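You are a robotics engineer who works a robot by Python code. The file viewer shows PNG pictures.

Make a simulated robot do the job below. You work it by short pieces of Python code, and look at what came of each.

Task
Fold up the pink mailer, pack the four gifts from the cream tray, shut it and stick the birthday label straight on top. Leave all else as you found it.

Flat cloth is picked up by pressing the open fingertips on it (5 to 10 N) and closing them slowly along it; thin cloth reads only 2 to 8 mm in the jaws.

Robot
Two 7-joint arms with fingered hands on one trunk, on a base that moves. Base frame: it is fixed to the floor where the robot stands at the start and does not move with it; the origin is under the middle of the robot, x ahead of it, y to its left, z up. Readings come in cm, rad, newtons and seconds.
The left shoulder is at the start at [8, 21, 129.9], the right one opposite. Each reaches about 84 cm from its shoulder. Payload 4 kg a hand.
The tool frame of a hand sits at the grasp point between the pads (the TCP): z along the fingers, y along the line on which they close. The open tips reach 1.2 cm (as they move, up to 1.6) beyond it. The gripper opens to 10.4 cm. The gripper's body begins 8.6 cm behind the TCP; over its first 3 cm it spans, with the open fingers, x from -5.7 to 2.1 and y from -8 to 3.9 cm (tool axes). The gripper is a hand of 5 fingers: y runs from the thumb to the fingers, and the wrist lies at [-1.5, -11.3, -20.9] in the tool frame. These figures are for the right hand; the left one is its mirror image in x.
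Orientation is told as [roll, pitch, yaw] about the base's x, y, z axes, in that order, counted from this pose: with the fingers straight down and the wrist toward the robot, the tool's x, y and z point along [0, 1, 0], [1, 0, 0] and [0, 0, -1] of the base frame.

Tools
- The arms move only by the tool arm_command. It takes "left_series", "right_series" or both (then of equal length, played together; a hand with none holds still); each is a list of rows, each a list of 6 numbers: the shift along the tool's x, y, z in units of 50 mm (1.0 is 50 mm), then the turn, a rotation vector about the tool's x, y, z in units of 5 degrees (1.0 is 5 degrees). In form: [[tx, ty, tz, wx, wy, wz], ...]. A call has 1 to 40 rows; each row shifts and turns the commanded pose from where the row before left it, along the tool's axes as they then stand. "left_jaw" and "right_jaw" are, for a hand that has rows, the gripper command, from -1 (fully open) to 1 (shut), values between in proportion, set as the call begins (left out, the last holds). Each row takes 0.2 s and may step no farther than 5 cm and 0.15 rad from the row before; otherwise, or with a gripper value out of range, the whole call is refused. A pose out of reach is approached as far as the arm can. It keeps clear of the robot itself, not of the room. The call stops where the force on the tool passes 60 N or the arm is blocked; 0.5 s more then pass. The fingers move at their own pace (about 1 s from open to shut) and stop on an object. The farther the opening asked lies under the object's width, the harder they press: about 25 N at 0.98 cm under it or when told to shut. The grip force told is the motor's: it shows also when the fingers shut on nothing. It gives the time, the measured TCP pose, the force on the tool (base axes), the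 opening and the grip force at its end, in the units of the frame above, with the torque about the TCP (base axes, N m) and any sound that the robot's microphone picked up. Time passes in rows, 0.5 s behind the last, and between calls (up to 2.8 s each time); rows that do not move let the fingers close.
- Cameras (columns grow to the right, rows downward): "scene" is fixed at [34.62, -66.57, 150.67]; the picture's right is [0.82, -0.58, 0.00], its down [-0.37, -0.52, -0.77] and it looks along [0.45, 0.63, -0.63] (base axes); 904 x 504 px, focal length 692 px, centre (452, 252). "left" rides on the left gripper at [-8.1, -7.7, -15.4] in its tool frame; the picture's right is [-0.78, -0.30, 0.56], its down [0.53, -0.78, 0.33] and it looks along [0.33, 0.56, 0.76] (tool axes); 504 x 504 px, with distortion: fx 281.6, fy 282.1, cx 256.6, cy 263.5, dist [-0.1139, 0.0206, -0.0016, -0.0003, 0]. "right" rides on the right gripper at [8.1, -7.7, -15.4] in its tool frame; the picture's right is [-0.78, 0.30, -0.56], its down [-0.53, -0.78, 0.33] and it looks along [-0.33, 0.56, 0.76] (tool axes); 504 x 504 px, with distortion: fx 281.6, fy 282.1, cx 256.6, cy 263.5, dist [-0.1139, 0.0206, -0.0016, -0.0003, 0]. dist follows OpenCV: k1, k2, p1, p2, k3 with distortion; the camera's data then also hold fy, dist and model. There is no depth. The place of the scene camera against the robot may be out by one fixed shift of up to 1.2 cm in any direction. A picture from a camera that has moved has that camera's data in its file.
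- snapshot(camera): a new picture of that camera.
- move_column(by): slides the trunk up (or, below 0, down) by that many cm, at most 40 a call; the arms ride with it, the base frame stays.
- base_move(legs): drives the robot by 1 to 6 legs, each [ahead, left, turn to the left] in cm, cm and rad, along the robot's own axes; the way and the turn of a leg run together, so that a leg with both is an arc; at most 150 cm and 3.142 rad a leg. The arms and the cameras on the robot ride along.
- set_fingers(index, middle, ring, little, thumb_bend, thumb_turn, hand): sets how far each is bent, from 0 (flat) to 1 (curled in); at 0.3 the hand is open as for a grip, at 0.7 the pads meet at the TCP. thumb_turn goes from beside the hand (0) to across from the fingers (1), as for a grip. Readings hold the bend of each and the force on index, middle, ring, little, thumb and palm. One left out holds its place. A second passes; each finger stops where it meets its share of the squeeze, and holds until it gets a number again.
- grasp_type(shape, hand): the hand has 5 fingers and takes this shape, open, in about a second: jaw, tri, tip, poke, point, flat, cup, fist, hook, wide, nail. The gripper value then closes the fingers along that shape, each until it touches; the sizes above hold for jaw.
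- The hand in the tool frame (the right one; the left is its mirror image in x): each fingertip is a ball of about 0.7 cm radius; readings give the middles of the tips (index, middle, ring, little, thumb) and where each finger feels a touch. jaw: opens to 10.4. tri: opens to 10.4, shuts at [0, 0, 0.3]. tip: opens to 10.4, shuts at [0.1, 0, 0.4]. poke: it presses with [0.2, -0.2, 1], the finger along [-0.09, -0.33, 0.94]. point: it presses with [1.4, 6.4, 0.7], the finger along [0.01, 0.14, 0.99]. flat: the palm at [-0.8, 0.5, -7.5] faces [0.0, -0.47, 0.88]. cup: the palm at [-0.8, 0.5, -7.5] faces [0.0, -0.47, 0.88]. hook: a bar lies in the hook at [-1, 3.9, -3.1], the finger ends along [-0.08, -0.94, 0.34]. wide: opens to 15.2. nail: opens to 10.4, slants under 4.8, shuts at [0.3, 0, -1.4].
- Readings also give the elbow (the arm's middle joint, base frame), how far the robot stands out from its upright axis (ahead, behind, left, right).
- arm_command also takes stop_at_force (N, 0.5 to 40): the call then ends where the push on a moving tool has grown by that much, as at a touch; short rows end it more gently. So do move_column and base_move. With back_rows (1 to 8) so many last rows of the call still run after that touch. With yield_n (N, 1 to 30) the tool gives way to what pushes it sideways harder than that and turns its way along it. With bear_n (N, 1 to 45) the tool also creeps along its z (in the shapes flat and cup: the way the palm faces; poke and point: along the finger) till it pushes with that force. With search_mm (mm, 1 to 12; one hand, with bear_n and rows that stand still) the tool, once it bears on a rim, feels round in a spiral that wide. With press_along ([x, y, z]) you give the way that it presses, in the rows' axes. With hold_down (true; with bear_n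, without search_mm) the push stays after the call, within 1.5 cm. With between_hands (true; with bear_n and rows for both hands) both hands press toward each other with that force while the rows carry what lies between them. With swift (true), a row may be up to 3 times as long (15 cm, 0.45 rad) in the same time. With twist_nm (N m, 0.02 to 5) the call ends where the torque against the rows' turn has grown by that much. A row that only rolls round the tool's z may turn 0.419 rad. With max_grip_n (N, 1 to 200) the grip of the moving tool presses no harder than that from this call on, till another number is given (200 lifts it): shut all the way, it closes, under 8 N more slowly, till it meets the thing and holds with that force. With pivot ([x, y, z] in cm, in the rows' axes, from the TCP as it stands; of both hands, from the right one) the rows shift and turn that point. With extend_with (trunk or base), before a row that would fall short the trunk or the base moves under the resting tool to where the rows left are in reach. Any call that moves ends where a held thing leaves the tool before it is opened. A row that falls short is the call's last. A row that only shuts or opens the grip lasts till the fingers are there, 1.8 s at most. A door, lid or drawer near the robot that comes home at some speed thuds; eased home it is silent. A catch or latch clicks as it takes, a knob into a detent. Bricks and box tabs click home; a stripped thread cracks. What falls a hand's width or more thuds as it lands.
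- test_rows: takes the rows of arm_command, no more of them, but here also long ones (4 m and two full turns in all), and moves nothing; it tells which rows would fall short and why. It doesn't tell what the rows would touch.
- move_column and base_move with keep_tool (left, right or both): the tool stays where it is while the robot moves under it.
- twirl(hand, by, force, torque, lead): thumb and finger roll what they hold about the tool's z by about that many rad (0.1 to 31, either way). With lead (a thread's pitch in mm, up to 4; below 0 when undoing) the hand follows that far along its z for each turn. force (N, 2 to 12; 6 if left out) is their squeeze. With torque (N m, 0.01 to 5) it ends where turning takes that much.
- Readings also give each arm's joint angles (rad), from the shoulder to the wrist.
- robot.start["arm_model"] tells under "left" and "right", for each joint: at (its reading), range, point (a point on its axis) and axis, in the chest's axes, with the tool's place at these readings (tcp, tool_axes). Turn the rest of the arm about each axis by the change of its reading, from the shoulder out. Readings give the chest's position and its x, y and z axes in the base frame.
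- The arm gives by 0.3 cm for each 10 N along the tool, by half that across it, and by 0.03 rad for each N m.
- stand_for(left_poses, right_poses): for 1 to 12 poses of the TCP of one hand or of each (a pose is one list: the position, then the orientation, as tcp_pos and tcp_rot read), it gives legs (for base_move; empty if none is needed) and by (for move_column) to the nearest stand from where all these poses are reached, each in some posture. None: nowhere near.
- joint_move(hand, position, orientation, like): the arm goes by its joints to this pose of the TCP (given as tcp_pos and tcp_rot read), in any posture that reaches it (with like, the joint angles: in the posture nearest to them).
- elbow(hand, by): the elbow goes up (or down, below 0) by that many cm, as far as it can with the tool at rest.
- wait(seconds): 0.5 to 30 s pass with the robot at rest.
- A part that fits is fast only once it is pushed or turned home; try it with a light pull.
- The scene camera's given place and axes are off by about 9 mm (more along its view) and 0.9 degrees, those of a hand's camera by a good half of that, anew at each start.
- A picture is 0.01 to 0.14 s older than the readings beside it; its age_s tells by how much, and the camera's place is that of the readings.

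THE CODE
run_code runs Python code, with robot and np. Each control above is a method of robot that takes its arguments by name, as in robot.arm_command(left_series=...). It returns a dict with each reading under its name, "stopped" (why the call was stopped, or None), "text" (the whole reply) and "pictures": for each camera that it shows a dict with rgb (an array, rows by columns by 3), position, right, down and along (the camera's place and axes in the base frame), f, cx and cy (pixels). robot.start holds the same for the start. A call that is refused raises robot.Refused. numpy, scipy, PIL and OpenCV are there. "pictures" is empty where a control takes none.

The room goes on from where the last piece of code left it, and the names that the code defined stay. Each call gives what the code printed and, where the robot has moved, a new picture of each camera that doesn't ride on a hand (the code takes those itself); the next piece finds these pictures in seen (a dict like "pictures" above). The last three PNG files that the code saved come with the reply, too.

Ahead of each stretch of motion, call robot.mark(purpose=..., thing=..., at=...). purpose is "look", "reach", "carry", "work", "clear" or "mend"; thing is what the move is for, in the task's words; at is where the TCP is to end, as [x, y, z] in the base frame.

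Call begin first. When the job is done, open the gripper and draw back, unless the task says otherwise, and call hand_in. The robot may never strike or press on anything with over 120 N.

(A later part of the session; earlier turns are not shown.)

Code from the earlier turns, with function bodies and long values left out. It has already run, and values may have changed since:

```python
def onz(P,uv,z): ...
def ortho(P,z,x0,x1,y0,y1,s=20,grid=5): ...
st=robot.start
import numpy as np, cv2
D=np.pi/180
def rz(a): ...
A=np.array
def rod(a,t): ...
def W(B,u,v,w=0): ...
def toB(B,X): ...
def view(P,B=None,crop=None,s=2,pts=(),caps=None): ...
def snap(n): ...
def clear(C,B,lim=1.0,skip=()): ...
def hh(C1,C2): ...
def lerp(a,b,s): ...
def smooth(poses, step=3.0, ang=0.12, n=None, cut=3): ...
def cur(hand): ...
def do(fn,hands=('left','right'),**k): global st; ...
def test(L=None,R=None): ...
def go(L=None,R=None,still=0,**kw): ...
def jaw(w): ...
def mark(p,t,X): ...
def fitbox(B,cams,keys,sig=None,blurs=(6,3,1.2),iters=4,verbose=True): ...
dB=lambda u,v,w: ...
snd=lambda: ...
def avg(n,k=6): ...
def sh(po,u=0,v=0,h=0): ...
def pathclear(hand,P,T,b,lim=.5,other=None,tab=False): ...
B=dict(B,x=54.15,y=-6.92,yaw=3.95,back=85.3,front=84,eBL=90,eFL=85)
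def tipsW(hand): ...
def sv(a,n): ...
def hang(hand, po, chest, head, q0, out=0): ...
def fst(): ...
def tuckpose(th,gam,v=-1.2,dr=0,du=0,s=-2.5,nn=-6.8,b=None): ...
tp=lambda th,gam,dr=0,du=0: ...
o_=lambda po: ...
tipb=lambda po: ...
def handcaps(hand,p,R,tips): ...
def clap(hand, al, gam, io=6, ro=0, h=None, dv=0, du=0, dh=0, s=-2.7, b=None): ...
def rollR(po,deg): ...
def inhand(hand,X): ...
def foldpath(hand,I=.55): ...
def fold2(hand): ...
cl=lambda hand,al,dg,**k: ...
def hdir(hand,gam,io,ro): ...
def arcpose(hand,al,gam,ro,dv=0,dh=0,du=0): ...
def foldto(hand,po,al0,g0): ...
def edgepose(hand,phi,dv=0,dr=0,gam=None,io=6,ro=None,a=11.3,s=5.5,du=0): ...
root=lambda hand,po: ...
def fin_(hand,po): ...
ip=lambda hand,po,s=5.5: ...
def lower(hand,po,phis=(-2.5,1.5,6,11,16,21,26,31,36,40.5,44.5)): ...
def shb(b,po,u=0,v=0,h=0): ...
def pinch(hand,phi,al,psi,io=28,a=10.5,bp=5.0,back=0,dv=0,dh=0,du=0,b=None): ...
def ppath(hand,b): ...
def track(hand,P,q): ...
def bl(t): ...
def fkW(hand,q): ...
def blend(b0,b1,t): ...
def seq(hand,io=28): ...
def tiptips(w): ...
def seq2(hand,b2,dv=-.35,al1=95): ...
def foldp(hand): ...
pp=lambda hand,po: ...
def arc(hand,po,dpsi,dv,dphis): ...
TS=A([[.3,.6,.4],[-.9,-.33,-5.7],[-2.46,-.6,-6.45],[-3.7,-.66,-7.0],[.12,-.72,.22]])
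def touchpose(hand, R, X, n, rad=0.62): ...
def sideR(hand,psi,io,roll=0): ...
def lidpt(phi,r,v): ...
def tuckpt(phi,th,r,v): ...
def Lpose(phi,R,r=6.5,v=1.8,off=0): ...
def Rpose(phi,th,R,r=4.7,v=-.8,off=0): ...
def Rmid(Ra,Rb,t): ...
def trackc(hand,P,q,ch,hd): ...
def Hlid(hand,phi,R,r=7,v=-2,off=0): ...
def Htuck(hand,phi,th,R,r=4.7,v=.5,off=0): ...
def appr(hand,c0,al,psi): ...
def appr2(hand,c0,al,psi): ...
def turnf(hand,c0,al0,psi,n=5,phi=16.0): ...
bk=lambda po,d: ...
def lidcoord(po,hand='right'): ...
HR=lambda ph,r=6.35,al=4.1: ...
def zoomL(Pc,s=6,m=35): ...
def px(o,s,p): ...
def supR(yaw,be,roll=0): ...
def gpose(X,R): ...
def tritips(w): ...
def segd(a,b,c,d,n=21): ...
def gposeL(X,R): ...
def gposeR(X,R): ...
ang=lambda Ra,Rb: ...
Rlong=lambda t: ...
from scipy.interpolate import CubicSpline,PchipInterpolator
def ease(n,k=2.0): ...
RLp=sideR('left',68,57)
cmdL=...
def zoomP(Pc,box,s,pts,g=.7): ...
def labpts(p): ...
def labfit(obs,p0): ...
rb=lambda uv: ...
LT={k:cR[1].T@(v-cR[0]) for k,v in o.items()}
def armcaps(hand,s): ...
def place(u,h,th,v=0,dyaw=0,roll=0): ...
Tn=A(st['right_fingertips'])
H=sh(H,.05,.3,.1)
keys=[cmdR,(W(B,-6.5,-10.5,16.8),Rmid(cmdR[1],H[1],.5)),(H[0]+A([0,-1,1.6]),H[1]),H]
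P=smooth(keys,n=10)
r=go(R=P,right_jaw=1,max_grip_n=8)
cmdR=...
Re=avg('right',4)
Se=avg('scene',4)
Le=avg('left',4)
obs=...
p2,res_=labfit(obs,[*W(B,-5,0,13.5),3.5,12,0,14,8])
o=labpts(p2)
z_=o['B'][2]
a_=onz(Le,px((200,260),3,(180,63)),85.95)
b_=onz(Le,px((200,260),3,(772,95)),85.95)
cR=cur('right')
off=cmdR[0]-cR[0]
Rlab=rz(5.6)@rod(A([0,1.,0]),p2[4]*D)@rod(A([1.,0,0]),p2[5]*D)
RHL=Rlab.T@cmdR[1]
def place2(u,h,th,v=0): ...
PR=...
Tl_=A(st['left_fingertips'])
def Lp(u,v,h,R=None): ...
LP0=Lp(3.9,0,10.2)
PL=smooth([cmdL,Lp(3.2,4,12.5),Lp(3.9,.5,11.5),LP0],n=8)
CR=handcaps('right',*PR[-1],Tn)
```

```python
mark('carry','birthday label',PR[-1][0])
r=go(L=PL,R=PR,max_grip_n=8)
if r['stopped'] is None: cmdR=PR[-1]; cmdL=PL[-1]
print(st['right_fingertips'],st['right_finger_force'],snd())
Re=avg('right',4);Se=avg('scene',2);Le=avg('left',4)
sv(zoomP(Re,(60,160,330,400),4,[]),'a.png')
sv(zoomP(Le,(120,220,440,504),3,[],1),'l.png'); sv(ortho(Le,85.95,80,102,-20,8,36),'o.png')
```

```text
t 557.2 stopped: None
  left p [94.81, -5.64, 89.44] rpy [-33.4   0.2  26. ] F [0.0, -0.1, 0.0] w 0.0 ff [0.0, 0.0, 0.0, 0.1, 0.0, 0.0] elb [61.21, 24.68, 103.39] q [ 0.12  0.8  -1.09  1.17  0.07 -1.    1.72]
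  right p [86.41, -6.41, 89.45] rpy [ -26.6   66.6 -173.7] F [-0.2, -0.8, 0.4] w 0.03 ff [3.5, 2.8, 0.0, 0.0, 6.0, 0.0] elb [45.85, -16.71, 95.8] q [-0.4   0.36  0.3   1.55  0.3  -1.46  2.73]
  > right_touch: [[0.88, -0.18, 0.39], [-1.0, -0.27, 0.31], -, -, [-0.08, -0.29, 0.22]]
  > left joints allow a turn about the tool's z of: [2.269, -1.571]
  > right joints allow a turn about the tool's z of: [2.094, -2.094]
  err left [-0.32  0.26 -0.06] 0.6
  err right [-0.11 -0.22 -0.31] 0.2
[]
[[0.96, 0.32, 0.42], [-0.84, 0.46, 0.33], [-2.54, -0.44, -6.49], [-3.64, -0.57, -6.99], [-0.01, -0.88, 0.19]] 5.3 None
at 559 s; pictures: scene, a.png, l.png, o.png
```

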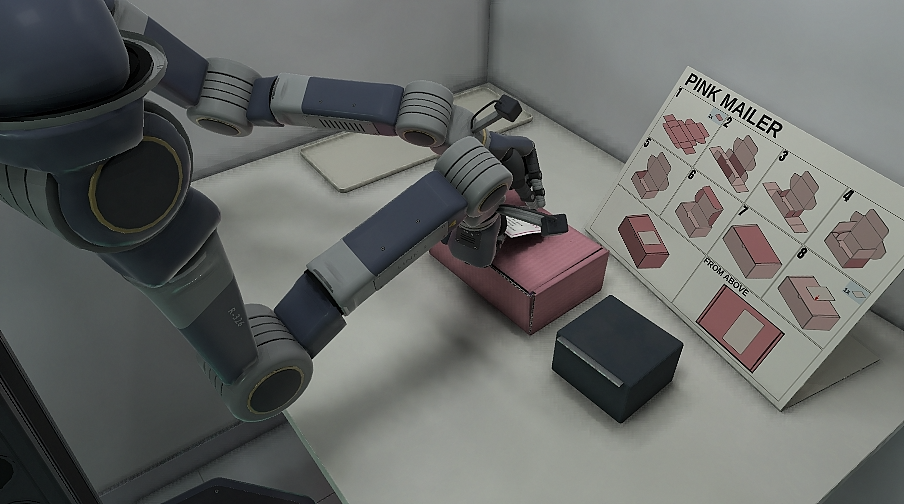

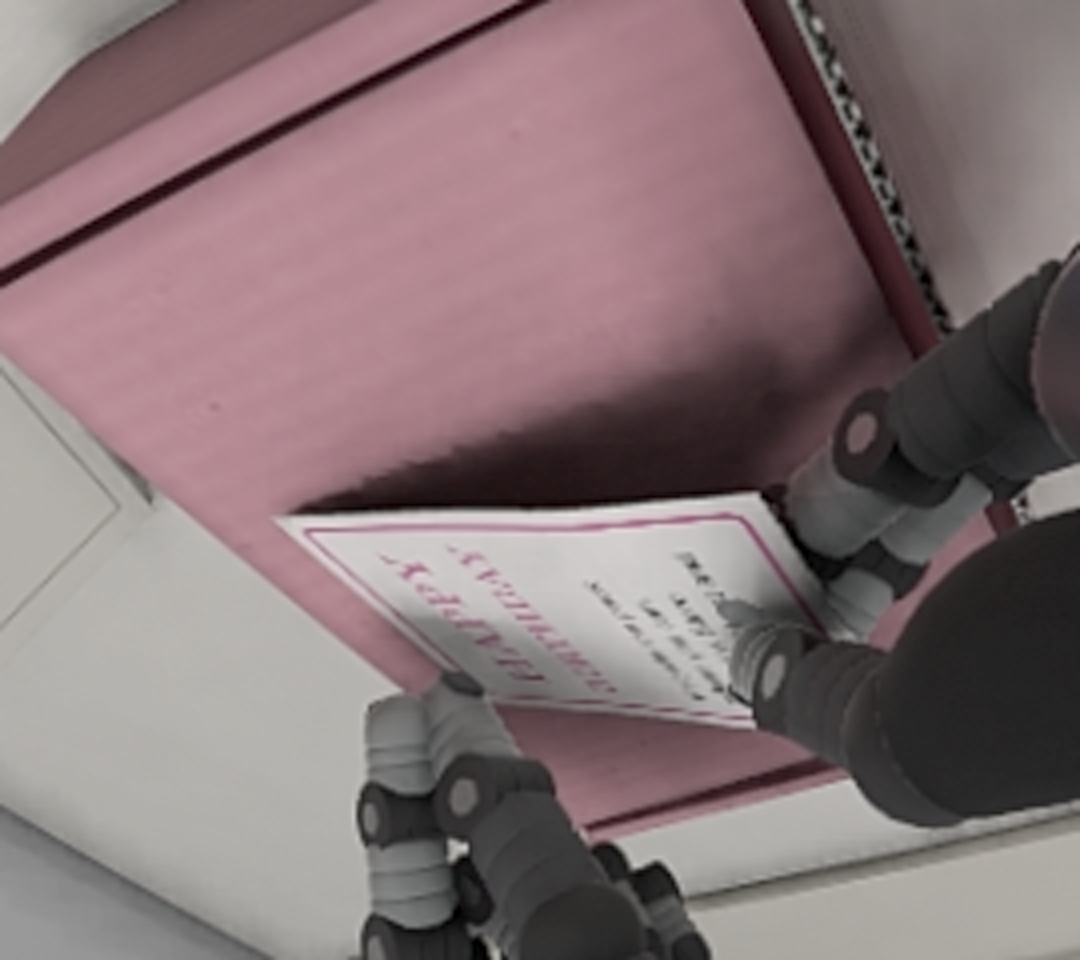

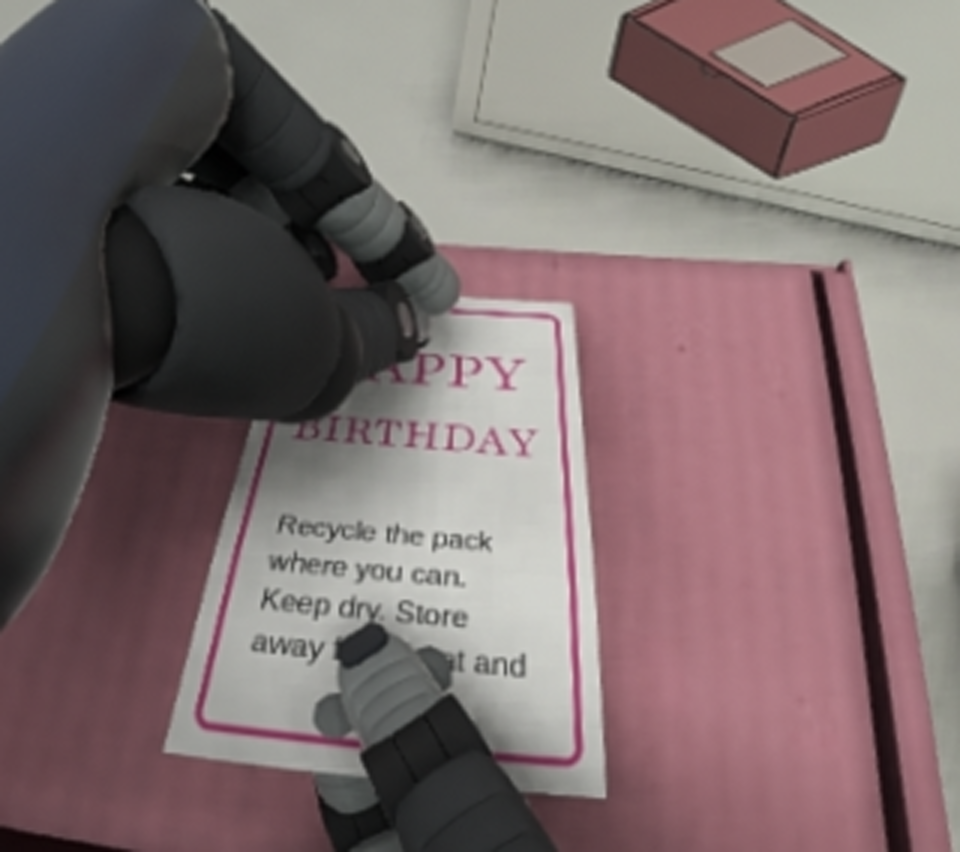

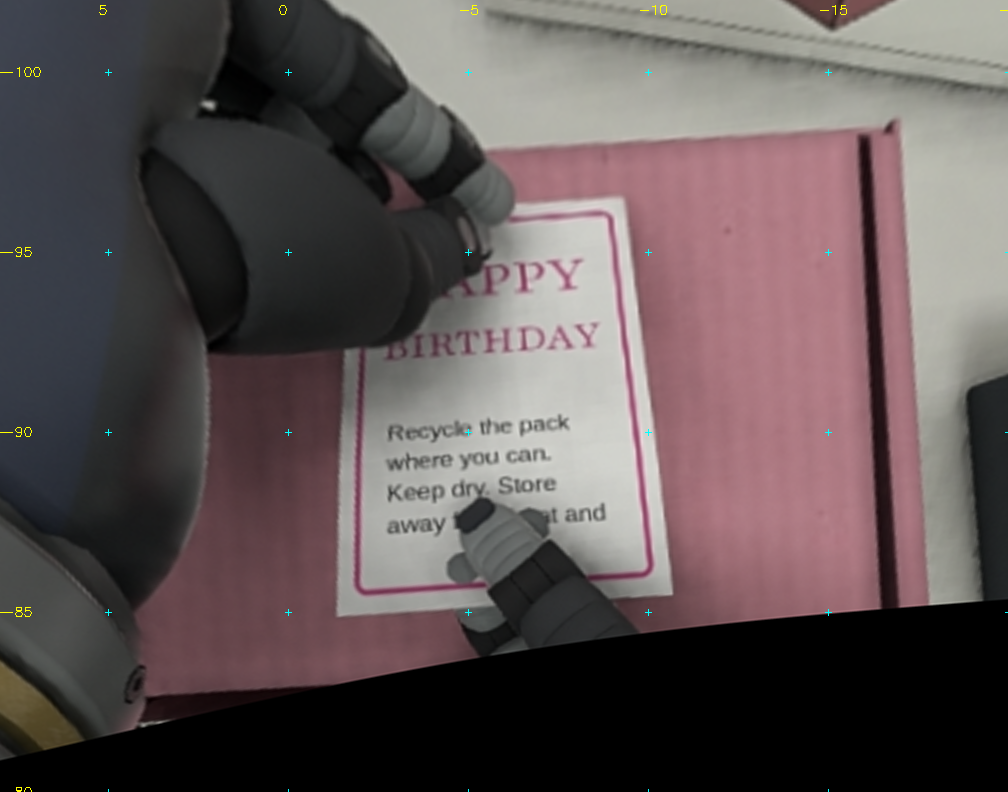

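```python
dz=[.5,1.1,1.6,2.0,2.3,2.55,2.75,2.95,3.15,3.3]
PL=[cmdL]+[(cmdL[0]+dB(.15*min(1,d),-.2*min(1,d),-d),cmdL[1]) for d in dz]
PR=[cmdR]+[(cmdR[0]+dB(.3*min(1,max(0,(d-1.4)/1.0)),0,0),cmdR[1]) for d in dz]
mark('work','birthday label',PL[-1][0])
r=go(L=PL,R=PR,max_grip_n=8,stop_at_force=5)
print(st['left_fingertips'],st['right_fingertips'],snd(),np.round(toB(B,tipsW('left')[4]),2),np.round(toB(B,tipsW('left')[0]),2))
Re=avg('right',4);Le=avg('left',4)
sv(zoomP(Re,(60,160,330,400),4,[]),'a.png')
sv(zoomP(Le,(120,220,440,504),3,[],1),'l.png'); sv(ortho(Le,85.85,80,102,-20,8,36),'o.png')
```

```text
t 560.7 stopped: stopped in row 6 (left hand): the force on the tool changed by as much as was asked; the commanded pose now lies on the row's line, as far along as the tool got
  left p [95.18, -5.93, 87.67] rpy [-33.4   0.2  26. ] F [-0.5, 0.8, 2.2] w 0.0 ff [0.0, 0.0, 0.0, 0.1, 0.0, 0.1] elb [60.91, 24.54, 103.25] q [ 0.09  0.79 -1.08  1.11  0.05 -0.95  1.74]
  right p [86.41, -6.28, 89.47] rpy [ -26.6   66.6 -173.5] F [0.1, -0.2, -0.6] w 0.03 ff [3.3, 2.8, 0.0, 0.1, 6.2, 0.0] elb [45.85, -16.71, 95.8] q [-0.4   0.36  0.3   1.55  0.3  -1.46  2.73]
  > right_touch: [[0.87, -0.18, 0.4], [-0.85, -0.19, 0.27], -, -, [-0.04, -0.19, 0.3]]
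  > left joints allow a turn about the tool's z of: [2.269, -1.396]
  > right joints allow a turn about the tool's z of: [2.094, -2.094]
  > stopped in row 6 (left hand): the force on the tool changed by as much as was asked; the commanded pose now lies on the row's line, as far along as the tool got
  err left [-0.11  0.16  1.47] 0.6
  err right [-0.41 -0.11 -0.29] 0.2
[]
[[-0.14, -0.15, 0.25], [0.89, -0.38, -4.84], [2.46, -0.63, -5.61], [3.67, -0.83, -6.22], [0.66, -0.34, 0.2]] [[0.96, 0.32, 0.42], [-0.84, 0.46, 0.33], [-2.54, -0.44, -6.49], [-3.64, -0.57, -6.99], [-0.01, -0.88, 0.19]] None [ 3.74 -0.21  8.99] [ 4.19 -0.78  9.39]
at 562 s; pictures: scene, a.png, l.png, o.png
```

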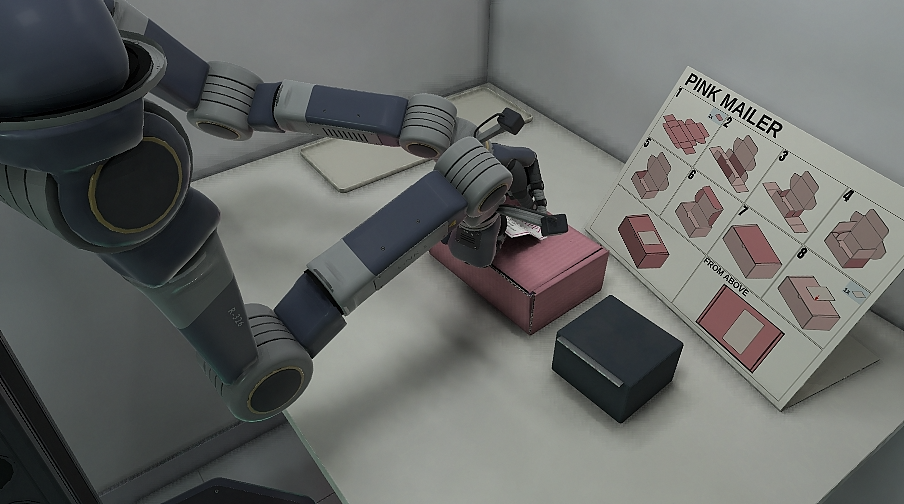

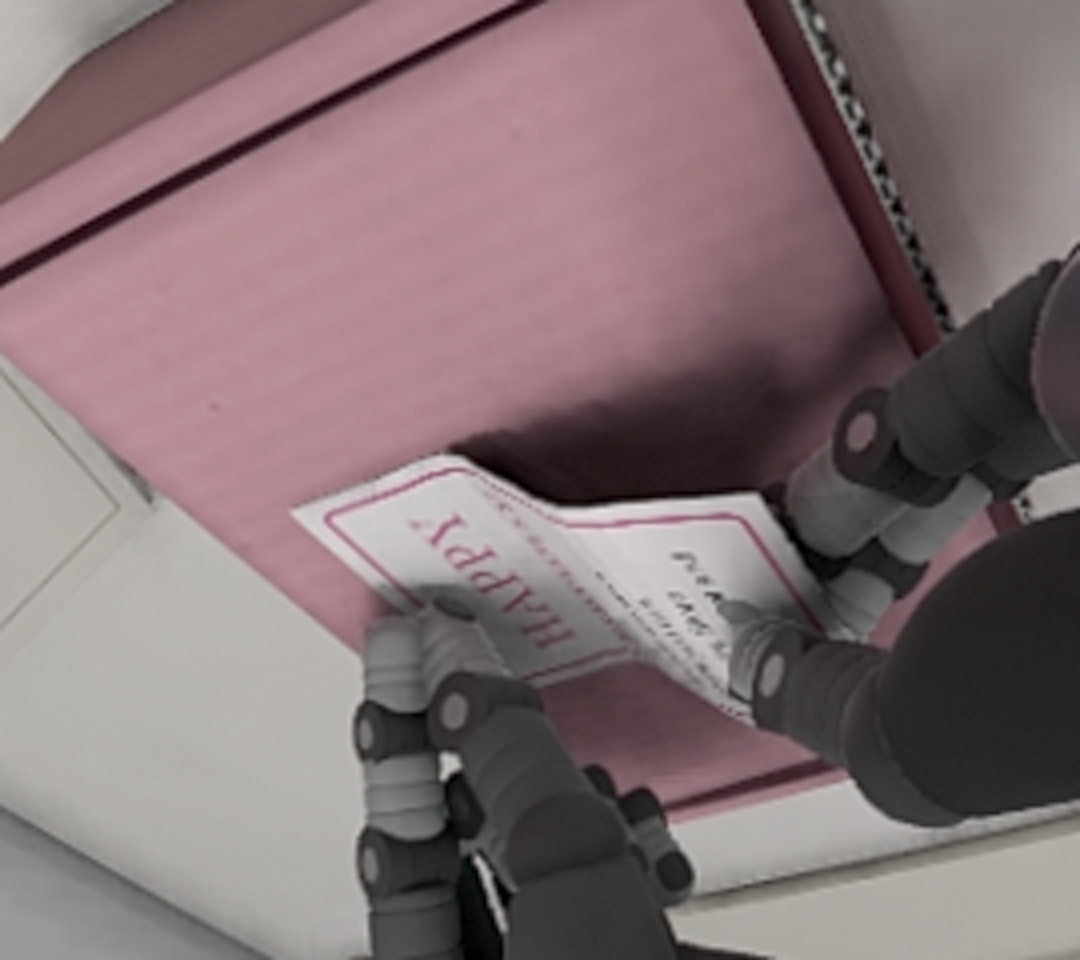

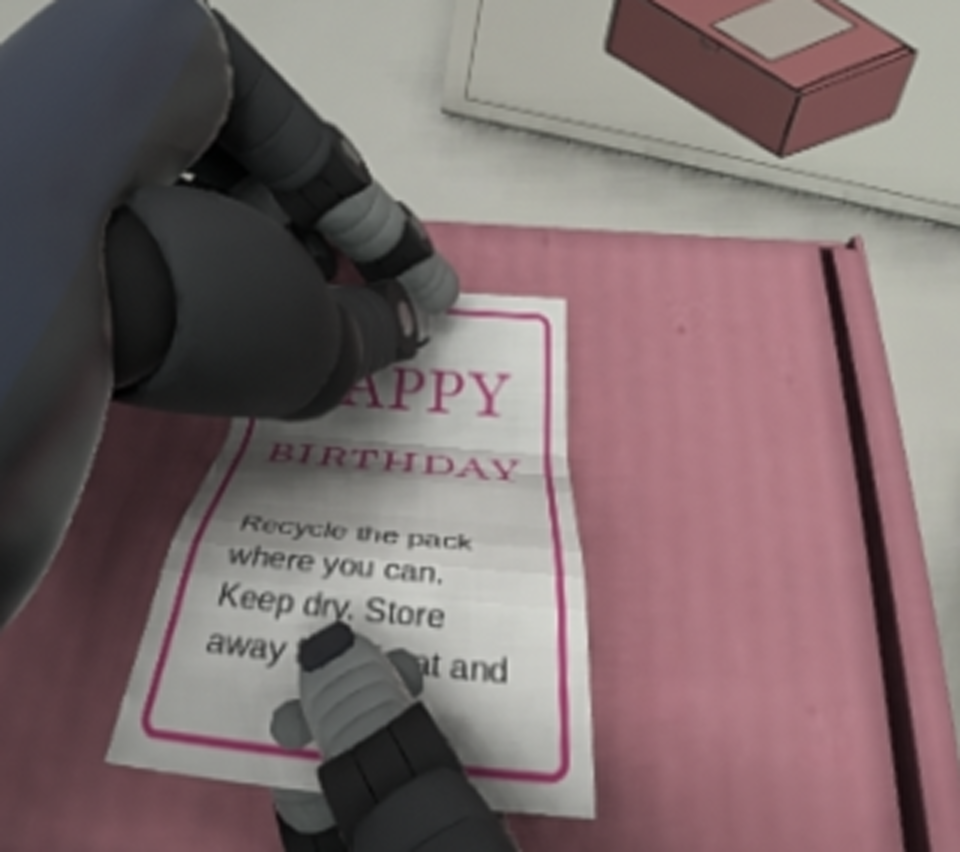

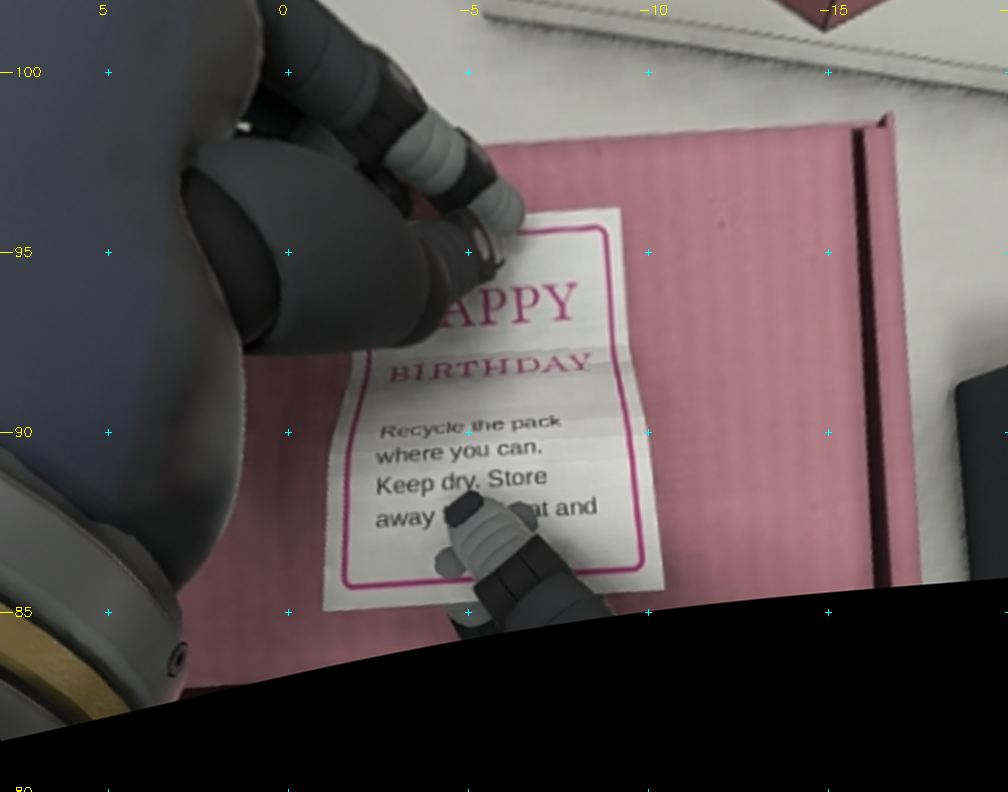

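```python
cmdL=(cur('left')[0]+A([.1,-.15,-.25]),RLp)
cmdR=(cur('right')[0]+A([.3,.15,.28]),PR[-1][1])
dr=[(0,0,.3),(-.1,0,.55),(-.5,0,.6),(-1.2,0,.6),(-2.1,0,.6),(-3.1,-.1,.7),(-4.3,-.5,1.0),(-5.6,-1.5,1.6),(-7,-3.2,2.4),(-8.2,-5.5,3.2),(-9,-7.5,3.8),(-9.3,-8.5,4)]
PR=[cmdR]+[(cmdR[0]+dB(*d),cmdR[1]) for d in dr]
PL=[cmdL]+[sh(cmdL,0,0,-min(.4,.2*(i+1))) for i in range(len(dr))]
print(pathclear('right',PR,tritips(1.5),B,1.0))
mark('clear','birthday label',PR[-1][0])
r=go(L=PL,R=PR,right_jaw=jaw(1.6),max_grip_n=8)
if r['stopped'] is None: cmdR=PR[-1]; cmdL=PL[-1]
print(st['left_fingertips'],st['right_fingertips'],snd(),np.round(toB(B,tipsW('left')[4]),2),np.round(toB(B,tipsW('left')[0]),2))
Re=avg('right',4);Le=avg('left',4)
sv(view(Re,None,None,2),'a.png')
sv(zoomP(Le,(120,220,440,504),3,[],1),'l.png'); sv(ortho(Le,85.7,80,102,-20,8,36),'o.png')
```

```text
{'front': (0.15, 'mid2', 0), 'lid': (0.91, 'mid2', 0), 'tuck': (0.91, 'mid2', 0)}
t 565.6 stopped: None
  left p [95.05, -5.96, 87.47] rpy [-33.5   0.2  26. ] F [-1.8, 0.4, 7.1] w 0.0 ff [0.0, 0.0, 0.0, 0.1, 0.0, 0.0] elb [60.75, 24.39, 103.13] q [ 0.09  0.79 -1.08  1.11  0.05 -0.95  1.74]
  right p [77.76, -15.48, 93.46] rpy [ -26.5   66.7 -173.5] F [-0.8, -0.2, -0.3] w 1.59 ff [0.0, 0.6, 0.0, 0.0, 0.1, 0.0] elb [40.63, -18.54, 95.28] q [-0.26  0.16  0.42  1.94  0.44 -1.75  2.58]
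  > right_touch: [-, [-0.93, 0.95, 0.42], -, -, -]
  > left joints allow a turn about the tool's z of: [2.094, -1.396]
  > right joints allow a turn about the tool's z of: [0.698, -1.92]
  err left [-0.23  0.12  0.45] 0.7
  err right [-0.19 -0.29 -0.29] 0.2
[]
[[-0.17, 0.07, 0.3], [0.96, -0.38, -4.66], [2.46, -0.63, -5.61], [3.67, -0.83, -6.22], [0.68, -0.38, 0.2]] [[0.89, 1.48, 0.44], [-0.92, 1.53, 0.37], [-2.47, -0.69, -5.45], [-3.61, -0.69, -6.13], [0.02, -1.57, 0.25]] None [ 3.57 -0.23  8.78] [ 4.28 -0.76  9.16]
at 567 s; pictures: scene, a.png, l.png, o.png
```

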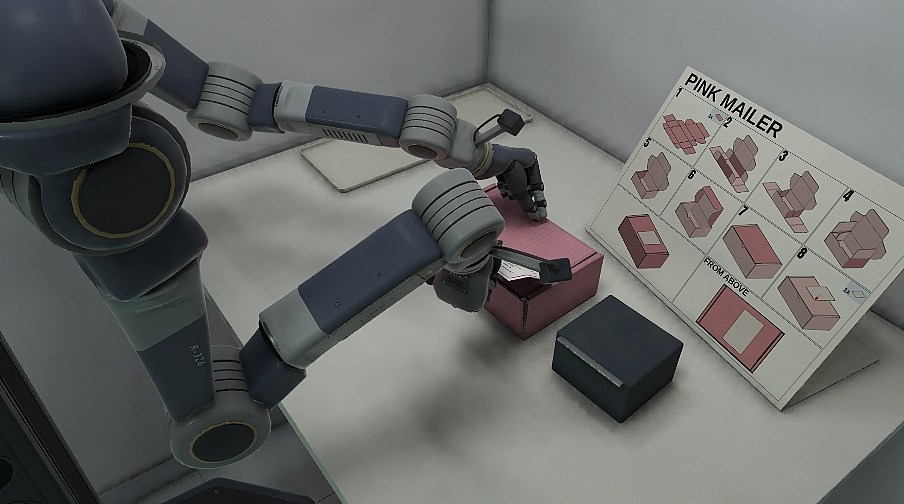

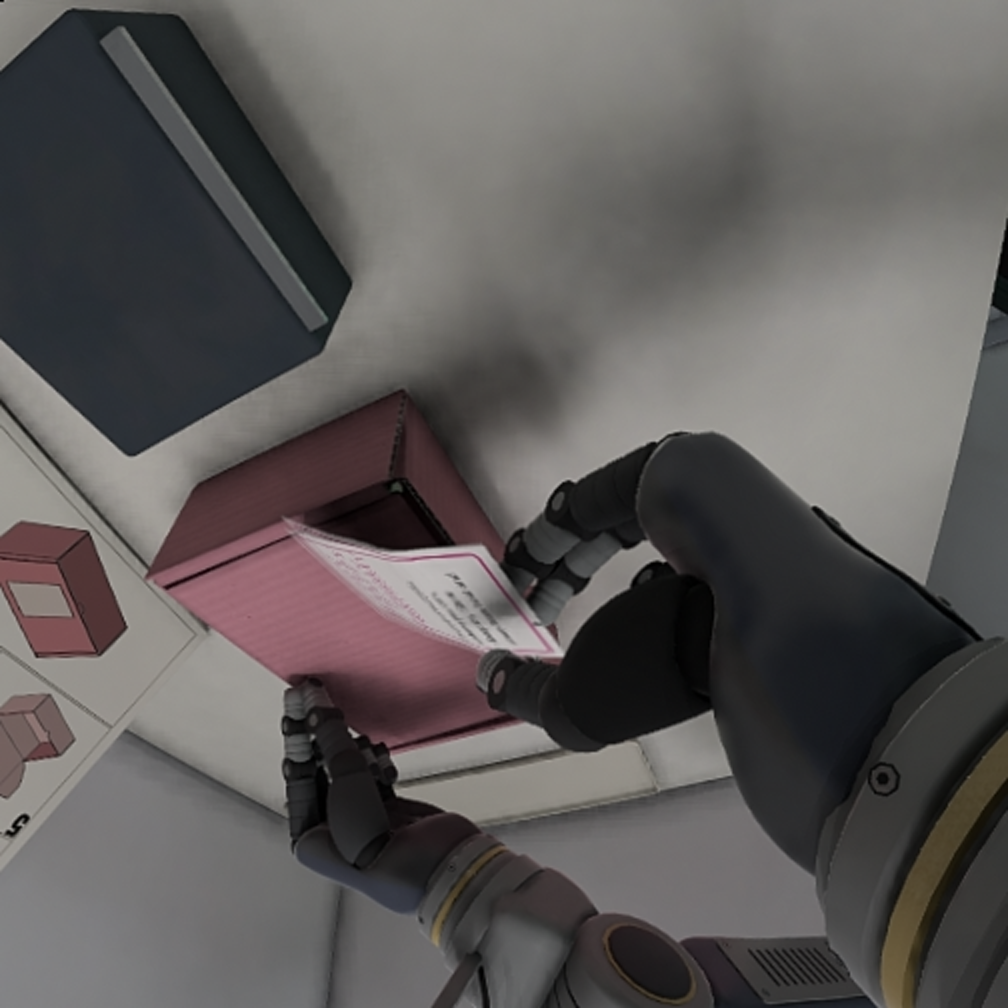

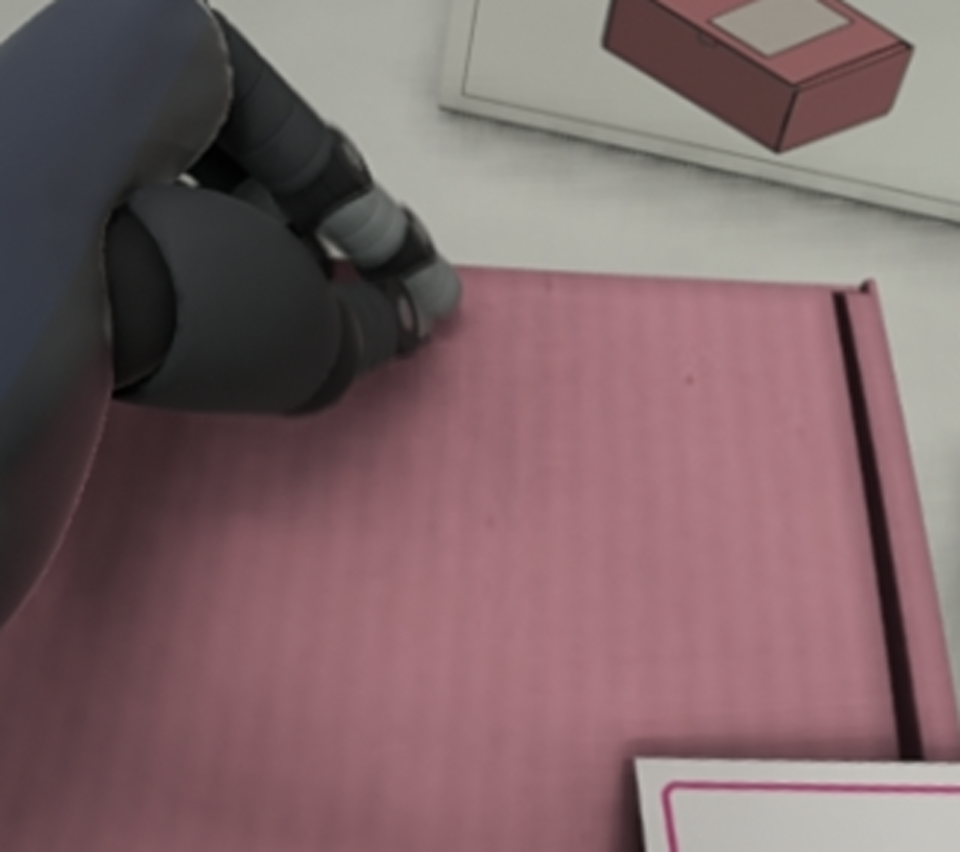

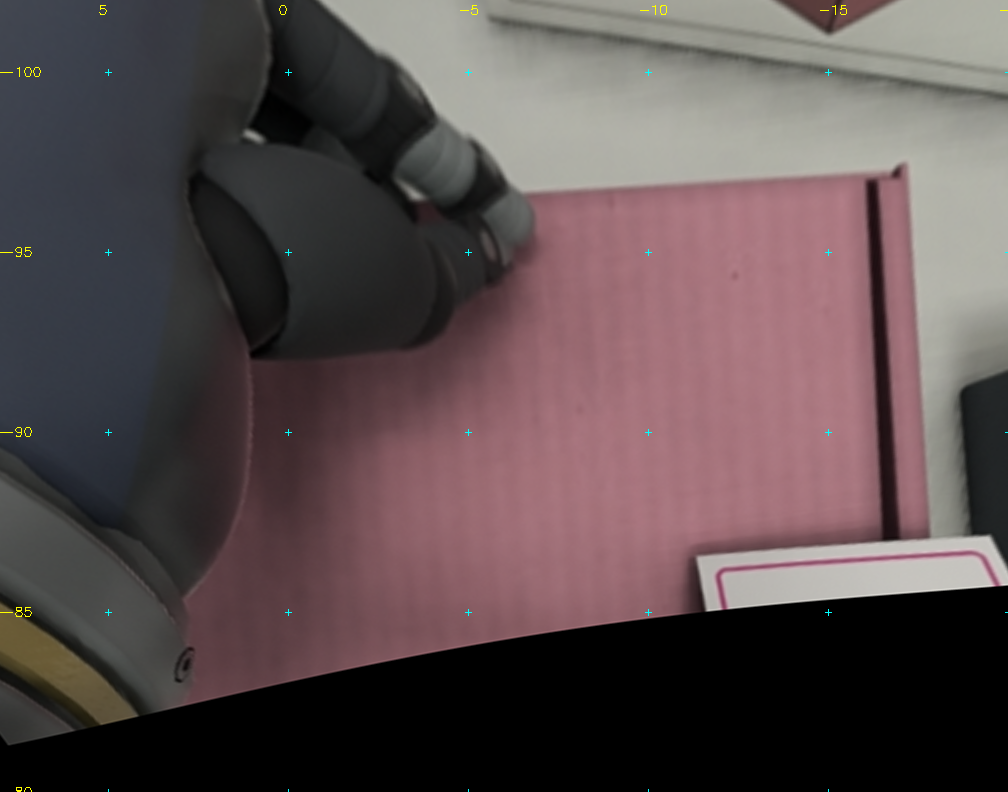

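```python
Re=avg('right',8);Le=avg('left',4);Se=avg('scene',4); TW=tipsW('right')
sv(zoomP(Re,(215,245,315,355),9,[],.7),'a.png')
sv(zoomP(Re,(130,230,300,370),6,[],.8),'b.png')
sv(zoomP(Se,(420,190,620,350),5,[],.8),'c.png')
r=do('wait',hands=('right',),seconds=0.5); print(st['right_finger forces'],st['right_fingertips'])
```

```text
t 573.4 stopped: None
  right p [77.78, -15.49, 93.45] rpy [ -26.6   66.7 -173.6] F [0.2, 0.8, -0.1] w 1.72 ff [0.0, 0.6, 0.0, 0.0, 0.1, 0.0] elb [40.63, -18.54, 95.28] q [-0.26  0.16  0.42  1.94  0.44 -1.75  2.58]
  > left_mean force: [0.6, 0.04, 5.63]
  > right_mean force: [0.08, 0.36, 0.23]
  > right_touch: [-, [-0.96, 0.94, 0.36], -, -, -]
[0.0, 0.6, 0.0, 0.0, 0.1, 0.0] [[0.89, 1.48, 0.44], [-0.91, 1.43, 0.28], [-2.47, -0.69, -5.45], [-3.61, -0.69, -6.13], [0.02, -1.57, 0.25]]
at 573 s; pictures: scene, a.png, b.png, c.png
```

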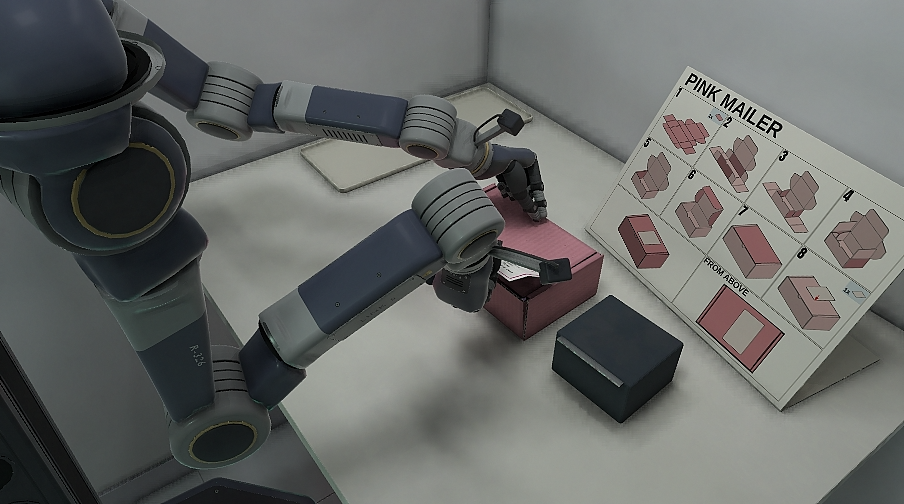

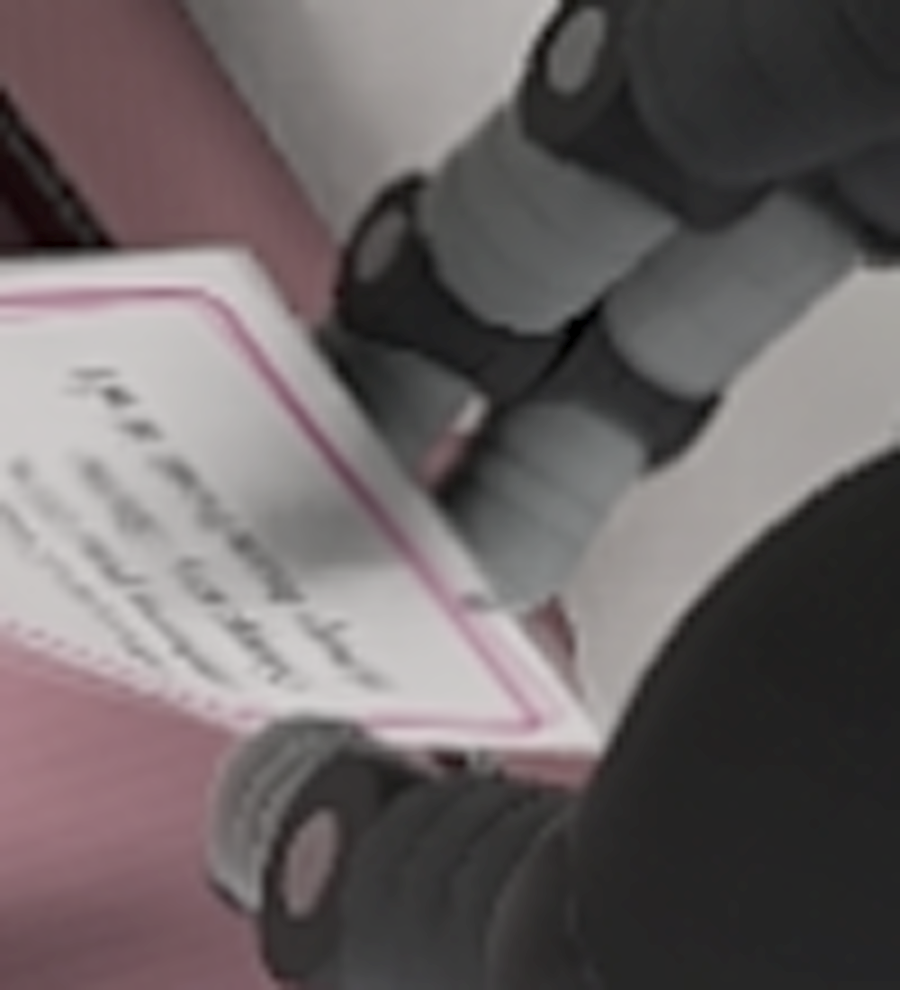

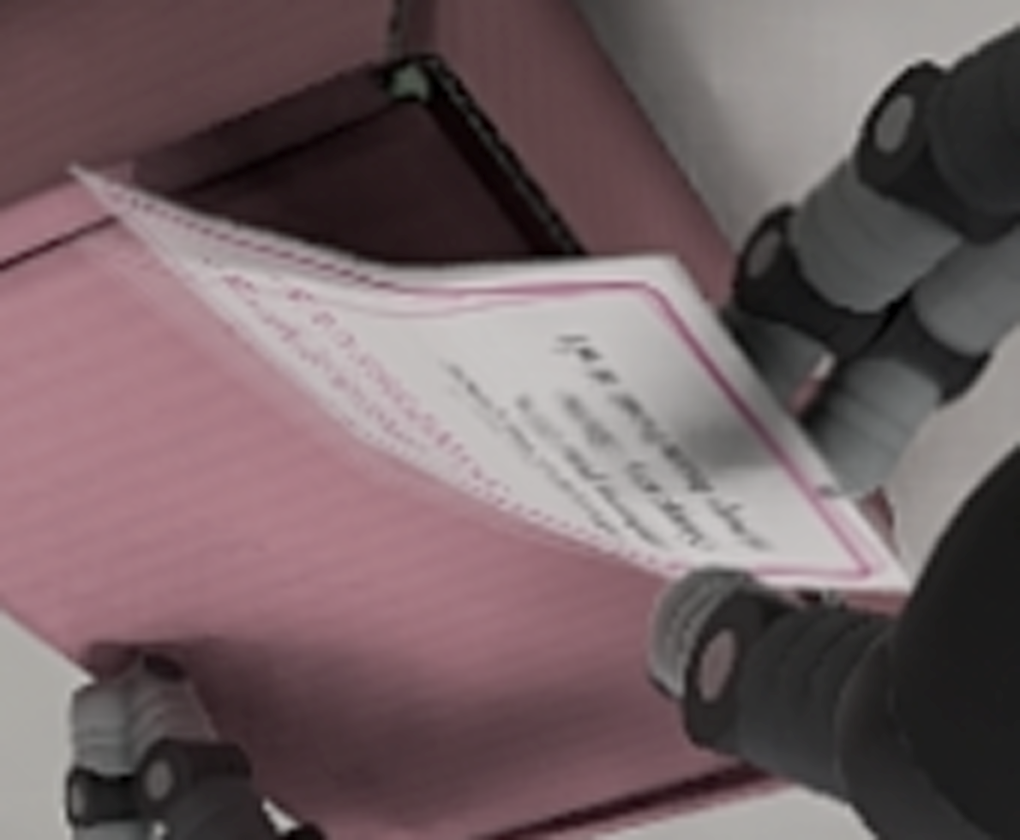

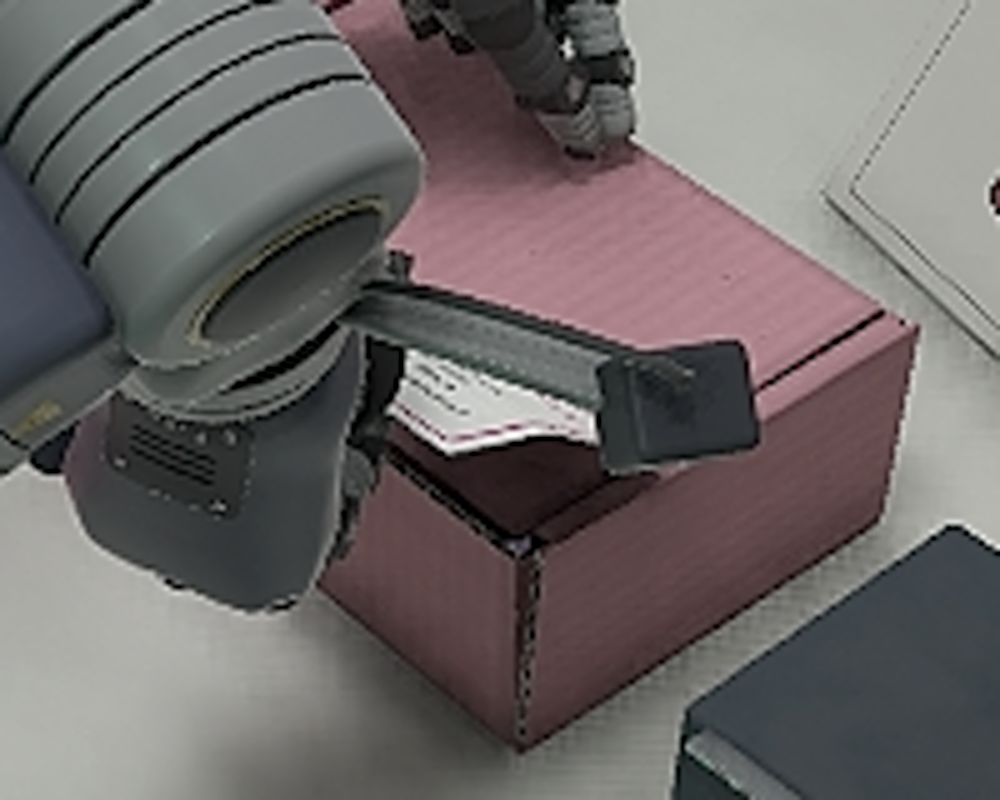

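```python
SS=[snap('right') for _ in range(4)]
im=[zoomP(s_,(130,235,300,345),3,[],.8) for s_ in SS]
sv(np.vstack([np.hstack(im[:2]),np.hstack(im[2:])]),'a.png')
im=[zoomP(s_,(250,290,285,325),14,[],.7) for s_ in SS]
sv(np.vstack([np.hstack(im[:2]),np.hstack(im[2:])]),'b.png')
cR=cur('right')
obs=[(Re,k,rb(px((130,230),6,p_)),w) for k,p_,w in (('FR',(672,256),1),('BR',(68,165),1),('BL',(355,443),.5),('KR',(410,262),.3))]+[(Se,'FR',px((420,190),5,(447,456)),1)]+[(Le,'BL',px((120,220),3,(635,758)),1)]
p3,res_=labfit(obs,[*(cR[0]+cR[1]@A([-.5,.9,-.4])),3.5,17,0,14,8]); print(np.round(p3,2),res_)
o3=labpts(p3); print({k:np.round(cR[1].T@(v-cR[0]),2) for k,v in o3.items() if k in('F','K','FL','FR')})
Rl=rz(p3[3])@rod(A([0,1.,0]),p3[4]*D)@rod(A([1.,0,0]),p3[5]*D)
print(np.round((A(tipsW('right'))-o3['F'])@Rl,2)[[0,1,4]])
b7=fitbox(dict(B,x=89.4,y=-6.0,yaw=3),[Le,Se,Re],['x','y','yaw'],blurs=(3,1.5,1.0),verbose=False); print({k:round(float(b7[k]),2) for k in ['x','y','yaw']})
```

```text
[ 77.47 -15.46  92.43   3.3   23.83  -4.78   9.13   4.87] [-0.  -0.1  1.1  0.8  2.2 -0.7 -0.3 -0.3  0.2 -0.   0.9 -0.7 -0.2]
{'FL': array([-3.32,  1.29,  2.  ]), 'FR': array([ 3.31,  0.82, -1.74]), 'F': array([-0.  ,  1.05,  0.13]), 'K': array([1.86, 1.09, 3.42])}
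[[ 0.71 -0.6  -0.46]
 [-0.32  0.88 -0.33]
 [ 0.08 -0.13  2.62]]
{'x': 89.53, 'y': -5.91, 'yaw': 3.65}
at 576 s; pictures: a.png, b.png
```

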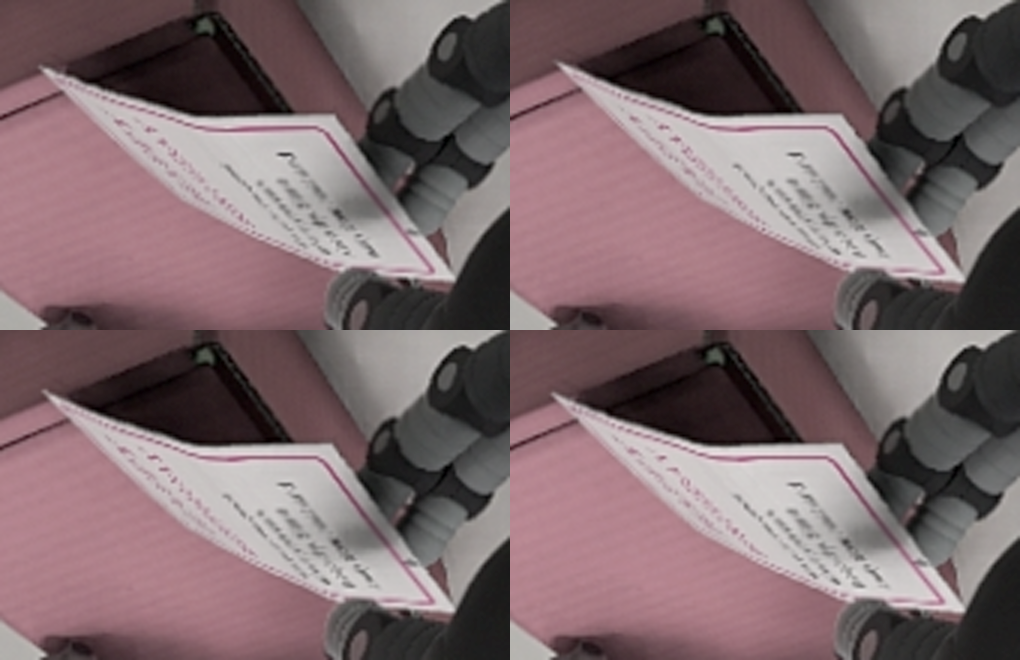

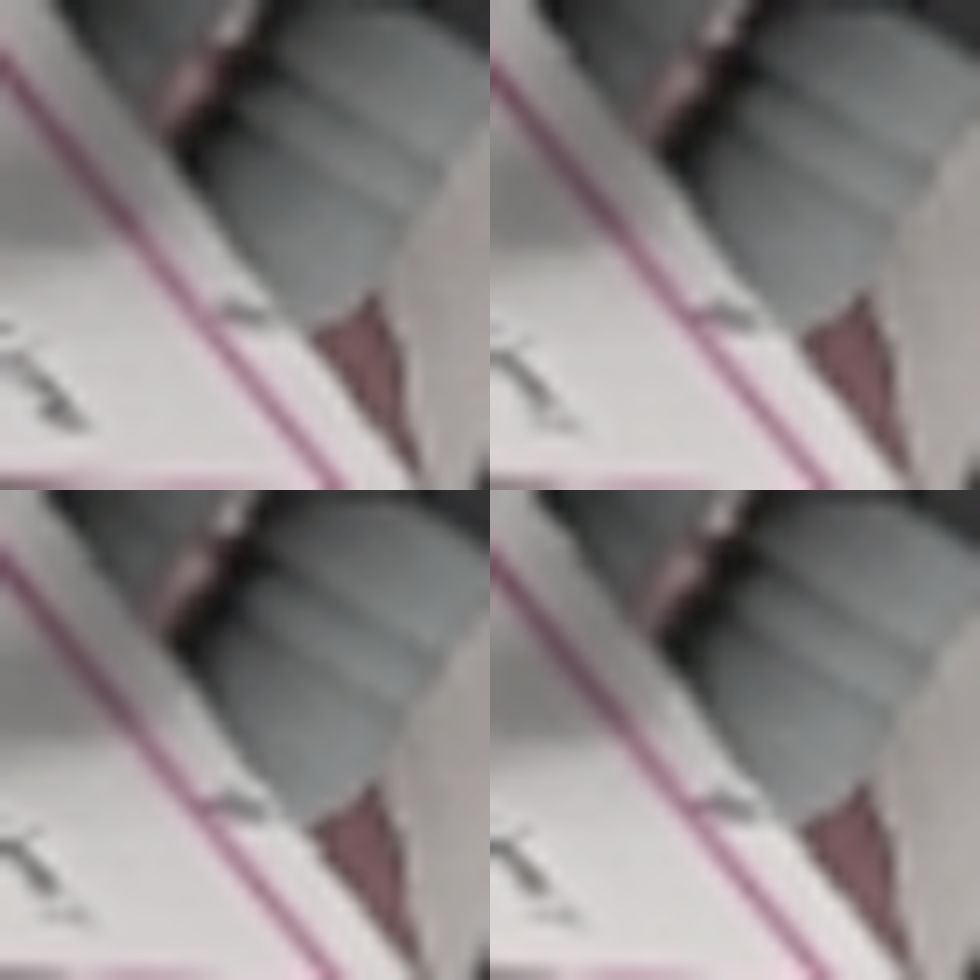

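```python
B.update(x=89.53,y=-5.91,yaw=3.55)
cR=cur('right'); off=cmdR[0]-cR[0]; print(off)
RHL=Rl.T@cmdR[1]; LT['F']=cmdR[1].T@(o3['F']-cR[0])
def place3(u,h,pit=23,v=0,dy=0):
    R=rz(3.45+dy)@rod(A([0,1.,0]),pit*D)@RHL
    return (W(B,u,v,h)-R@LT['F']+A([.15,.2,.25]),R)
print(np.round(toB(B,o3['F']),2),np.round(toB(B,o3['BR']),2),np.round(toB(B,o3['BL']),2))
Hh=place3(-4.3,14.6,22)
n=12; T=ease(n,3)
cs=CubicSpline([0,.5,1],[cmdR[0],(cmdR[0]+Hh[0])/2+A([0,0,.9]),Hh[0]])
PR=[(cs(t),Rmid(cmdR[1],Hh[1],t)) for t in T]; PR[0]=cmdR
Tl_=A(st['left_fingertips'])
LH=Lp(3.0,0.2,12.4)
Tl=np.r_[ease(7),np.ones(n-7)]
csl=CubicSpline([0,.45,1],[cmdL[0],cmdL[0]+A([-.2,0,2.4]),LH[0]])
PL=[(csl(t),RLp) for t in Tl]; PL[0]=cmdL
Tn=A(st['right_fingertips'])
print(min(hh(handcaps('left',*a,TS),handcaps('right',*b,Tn)) for a,b in zip(PL,PR)))
for u,h in ((-4.3,14.6),(-4.35,13.6),(-4.95,12.0)):
    po=place3(u,h,22); print(np.round(toB(B,po[0]),2),[(k,c,round(d,2)) for k,c,d in clear(handcaps('right',*po,Tn),B,2.5)][:2],hh(handcaps('left',*Lp(3.0,0,8.1),TS),handcaps('right',*po,Tn)))
mark('mend','birthday label',PR[-1][0])
r=go(L=PL,R=PR,max_grip_n=8)
if r['stopped'] is None: cmdR=PR[-1]; cmdL=PL[-1]
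Re=snap('right');Le=snap('left');Se=snap('scene')
sv(zoomP(Re,(60,160,330,400),4,[]),'a.png')
sv(zoomP(Le,(120,220,440,504),3,[],1),'l.png')
```

```text
[0.17 0.3  0.3 ]
[-12.63  -8.79  14.28] [ -2.91 -12.76   8.68] [-3.13 -5.15  8.1 ]
(0.7, 'thumb1', 'thumb3')
[-3.86  0.06 15.87] [] (1.4, 'wrist', 'thumb2')
[-3.91  0.06 14.87] [] (1.3, 'thumb1', 'thumb3')
[-4.51  0.06 13.27] [('front', 'mid2', 1.64), ('lid', 'mid2', 2.44)] (1.5, 'thumb1', 'thumb3')
t 579.5 stopped: None
  left p [92.81, -5.53, 91.89] rpy [-33.4   0.2  26. ] F [0.1, 0.4, -0.8] w 0.0 ff [0.0, 0.0, 0.0, 0.0, 0.0, 0.1] elb [59.96, 25.62, 102.59] q [ 0.14  0.77 -1.07  1.31  0.06 -1.11  1.69]
  right p [85.55, -6.29, 93.81] rpy [-38.3  68.3 173.8] F [-0.5, 0.0, 0.7] w 1.61 ff [0.0, 0.6, 0.0, 0.0, 0.0, 0.1] elb [45.93, -16.62, 96.39] q [-0.4   0.35  0.32  1.68  0.35 -1.54  2.79]
  > right_touch: [-, [-0.92, 0.86, 0.41], -, -, -]
  > left joints allow a turn about the tool's z of: [2.793, -1.92]
  > right joints allow a turn about the tool's z of: [1.396, -2.094]
  err left [-0.16  0.33  0.12] 0.6
  err right [-0.12 -0.2  -0.21] 0.2
at 580 s; pictures: scene, a.png, l.png
```

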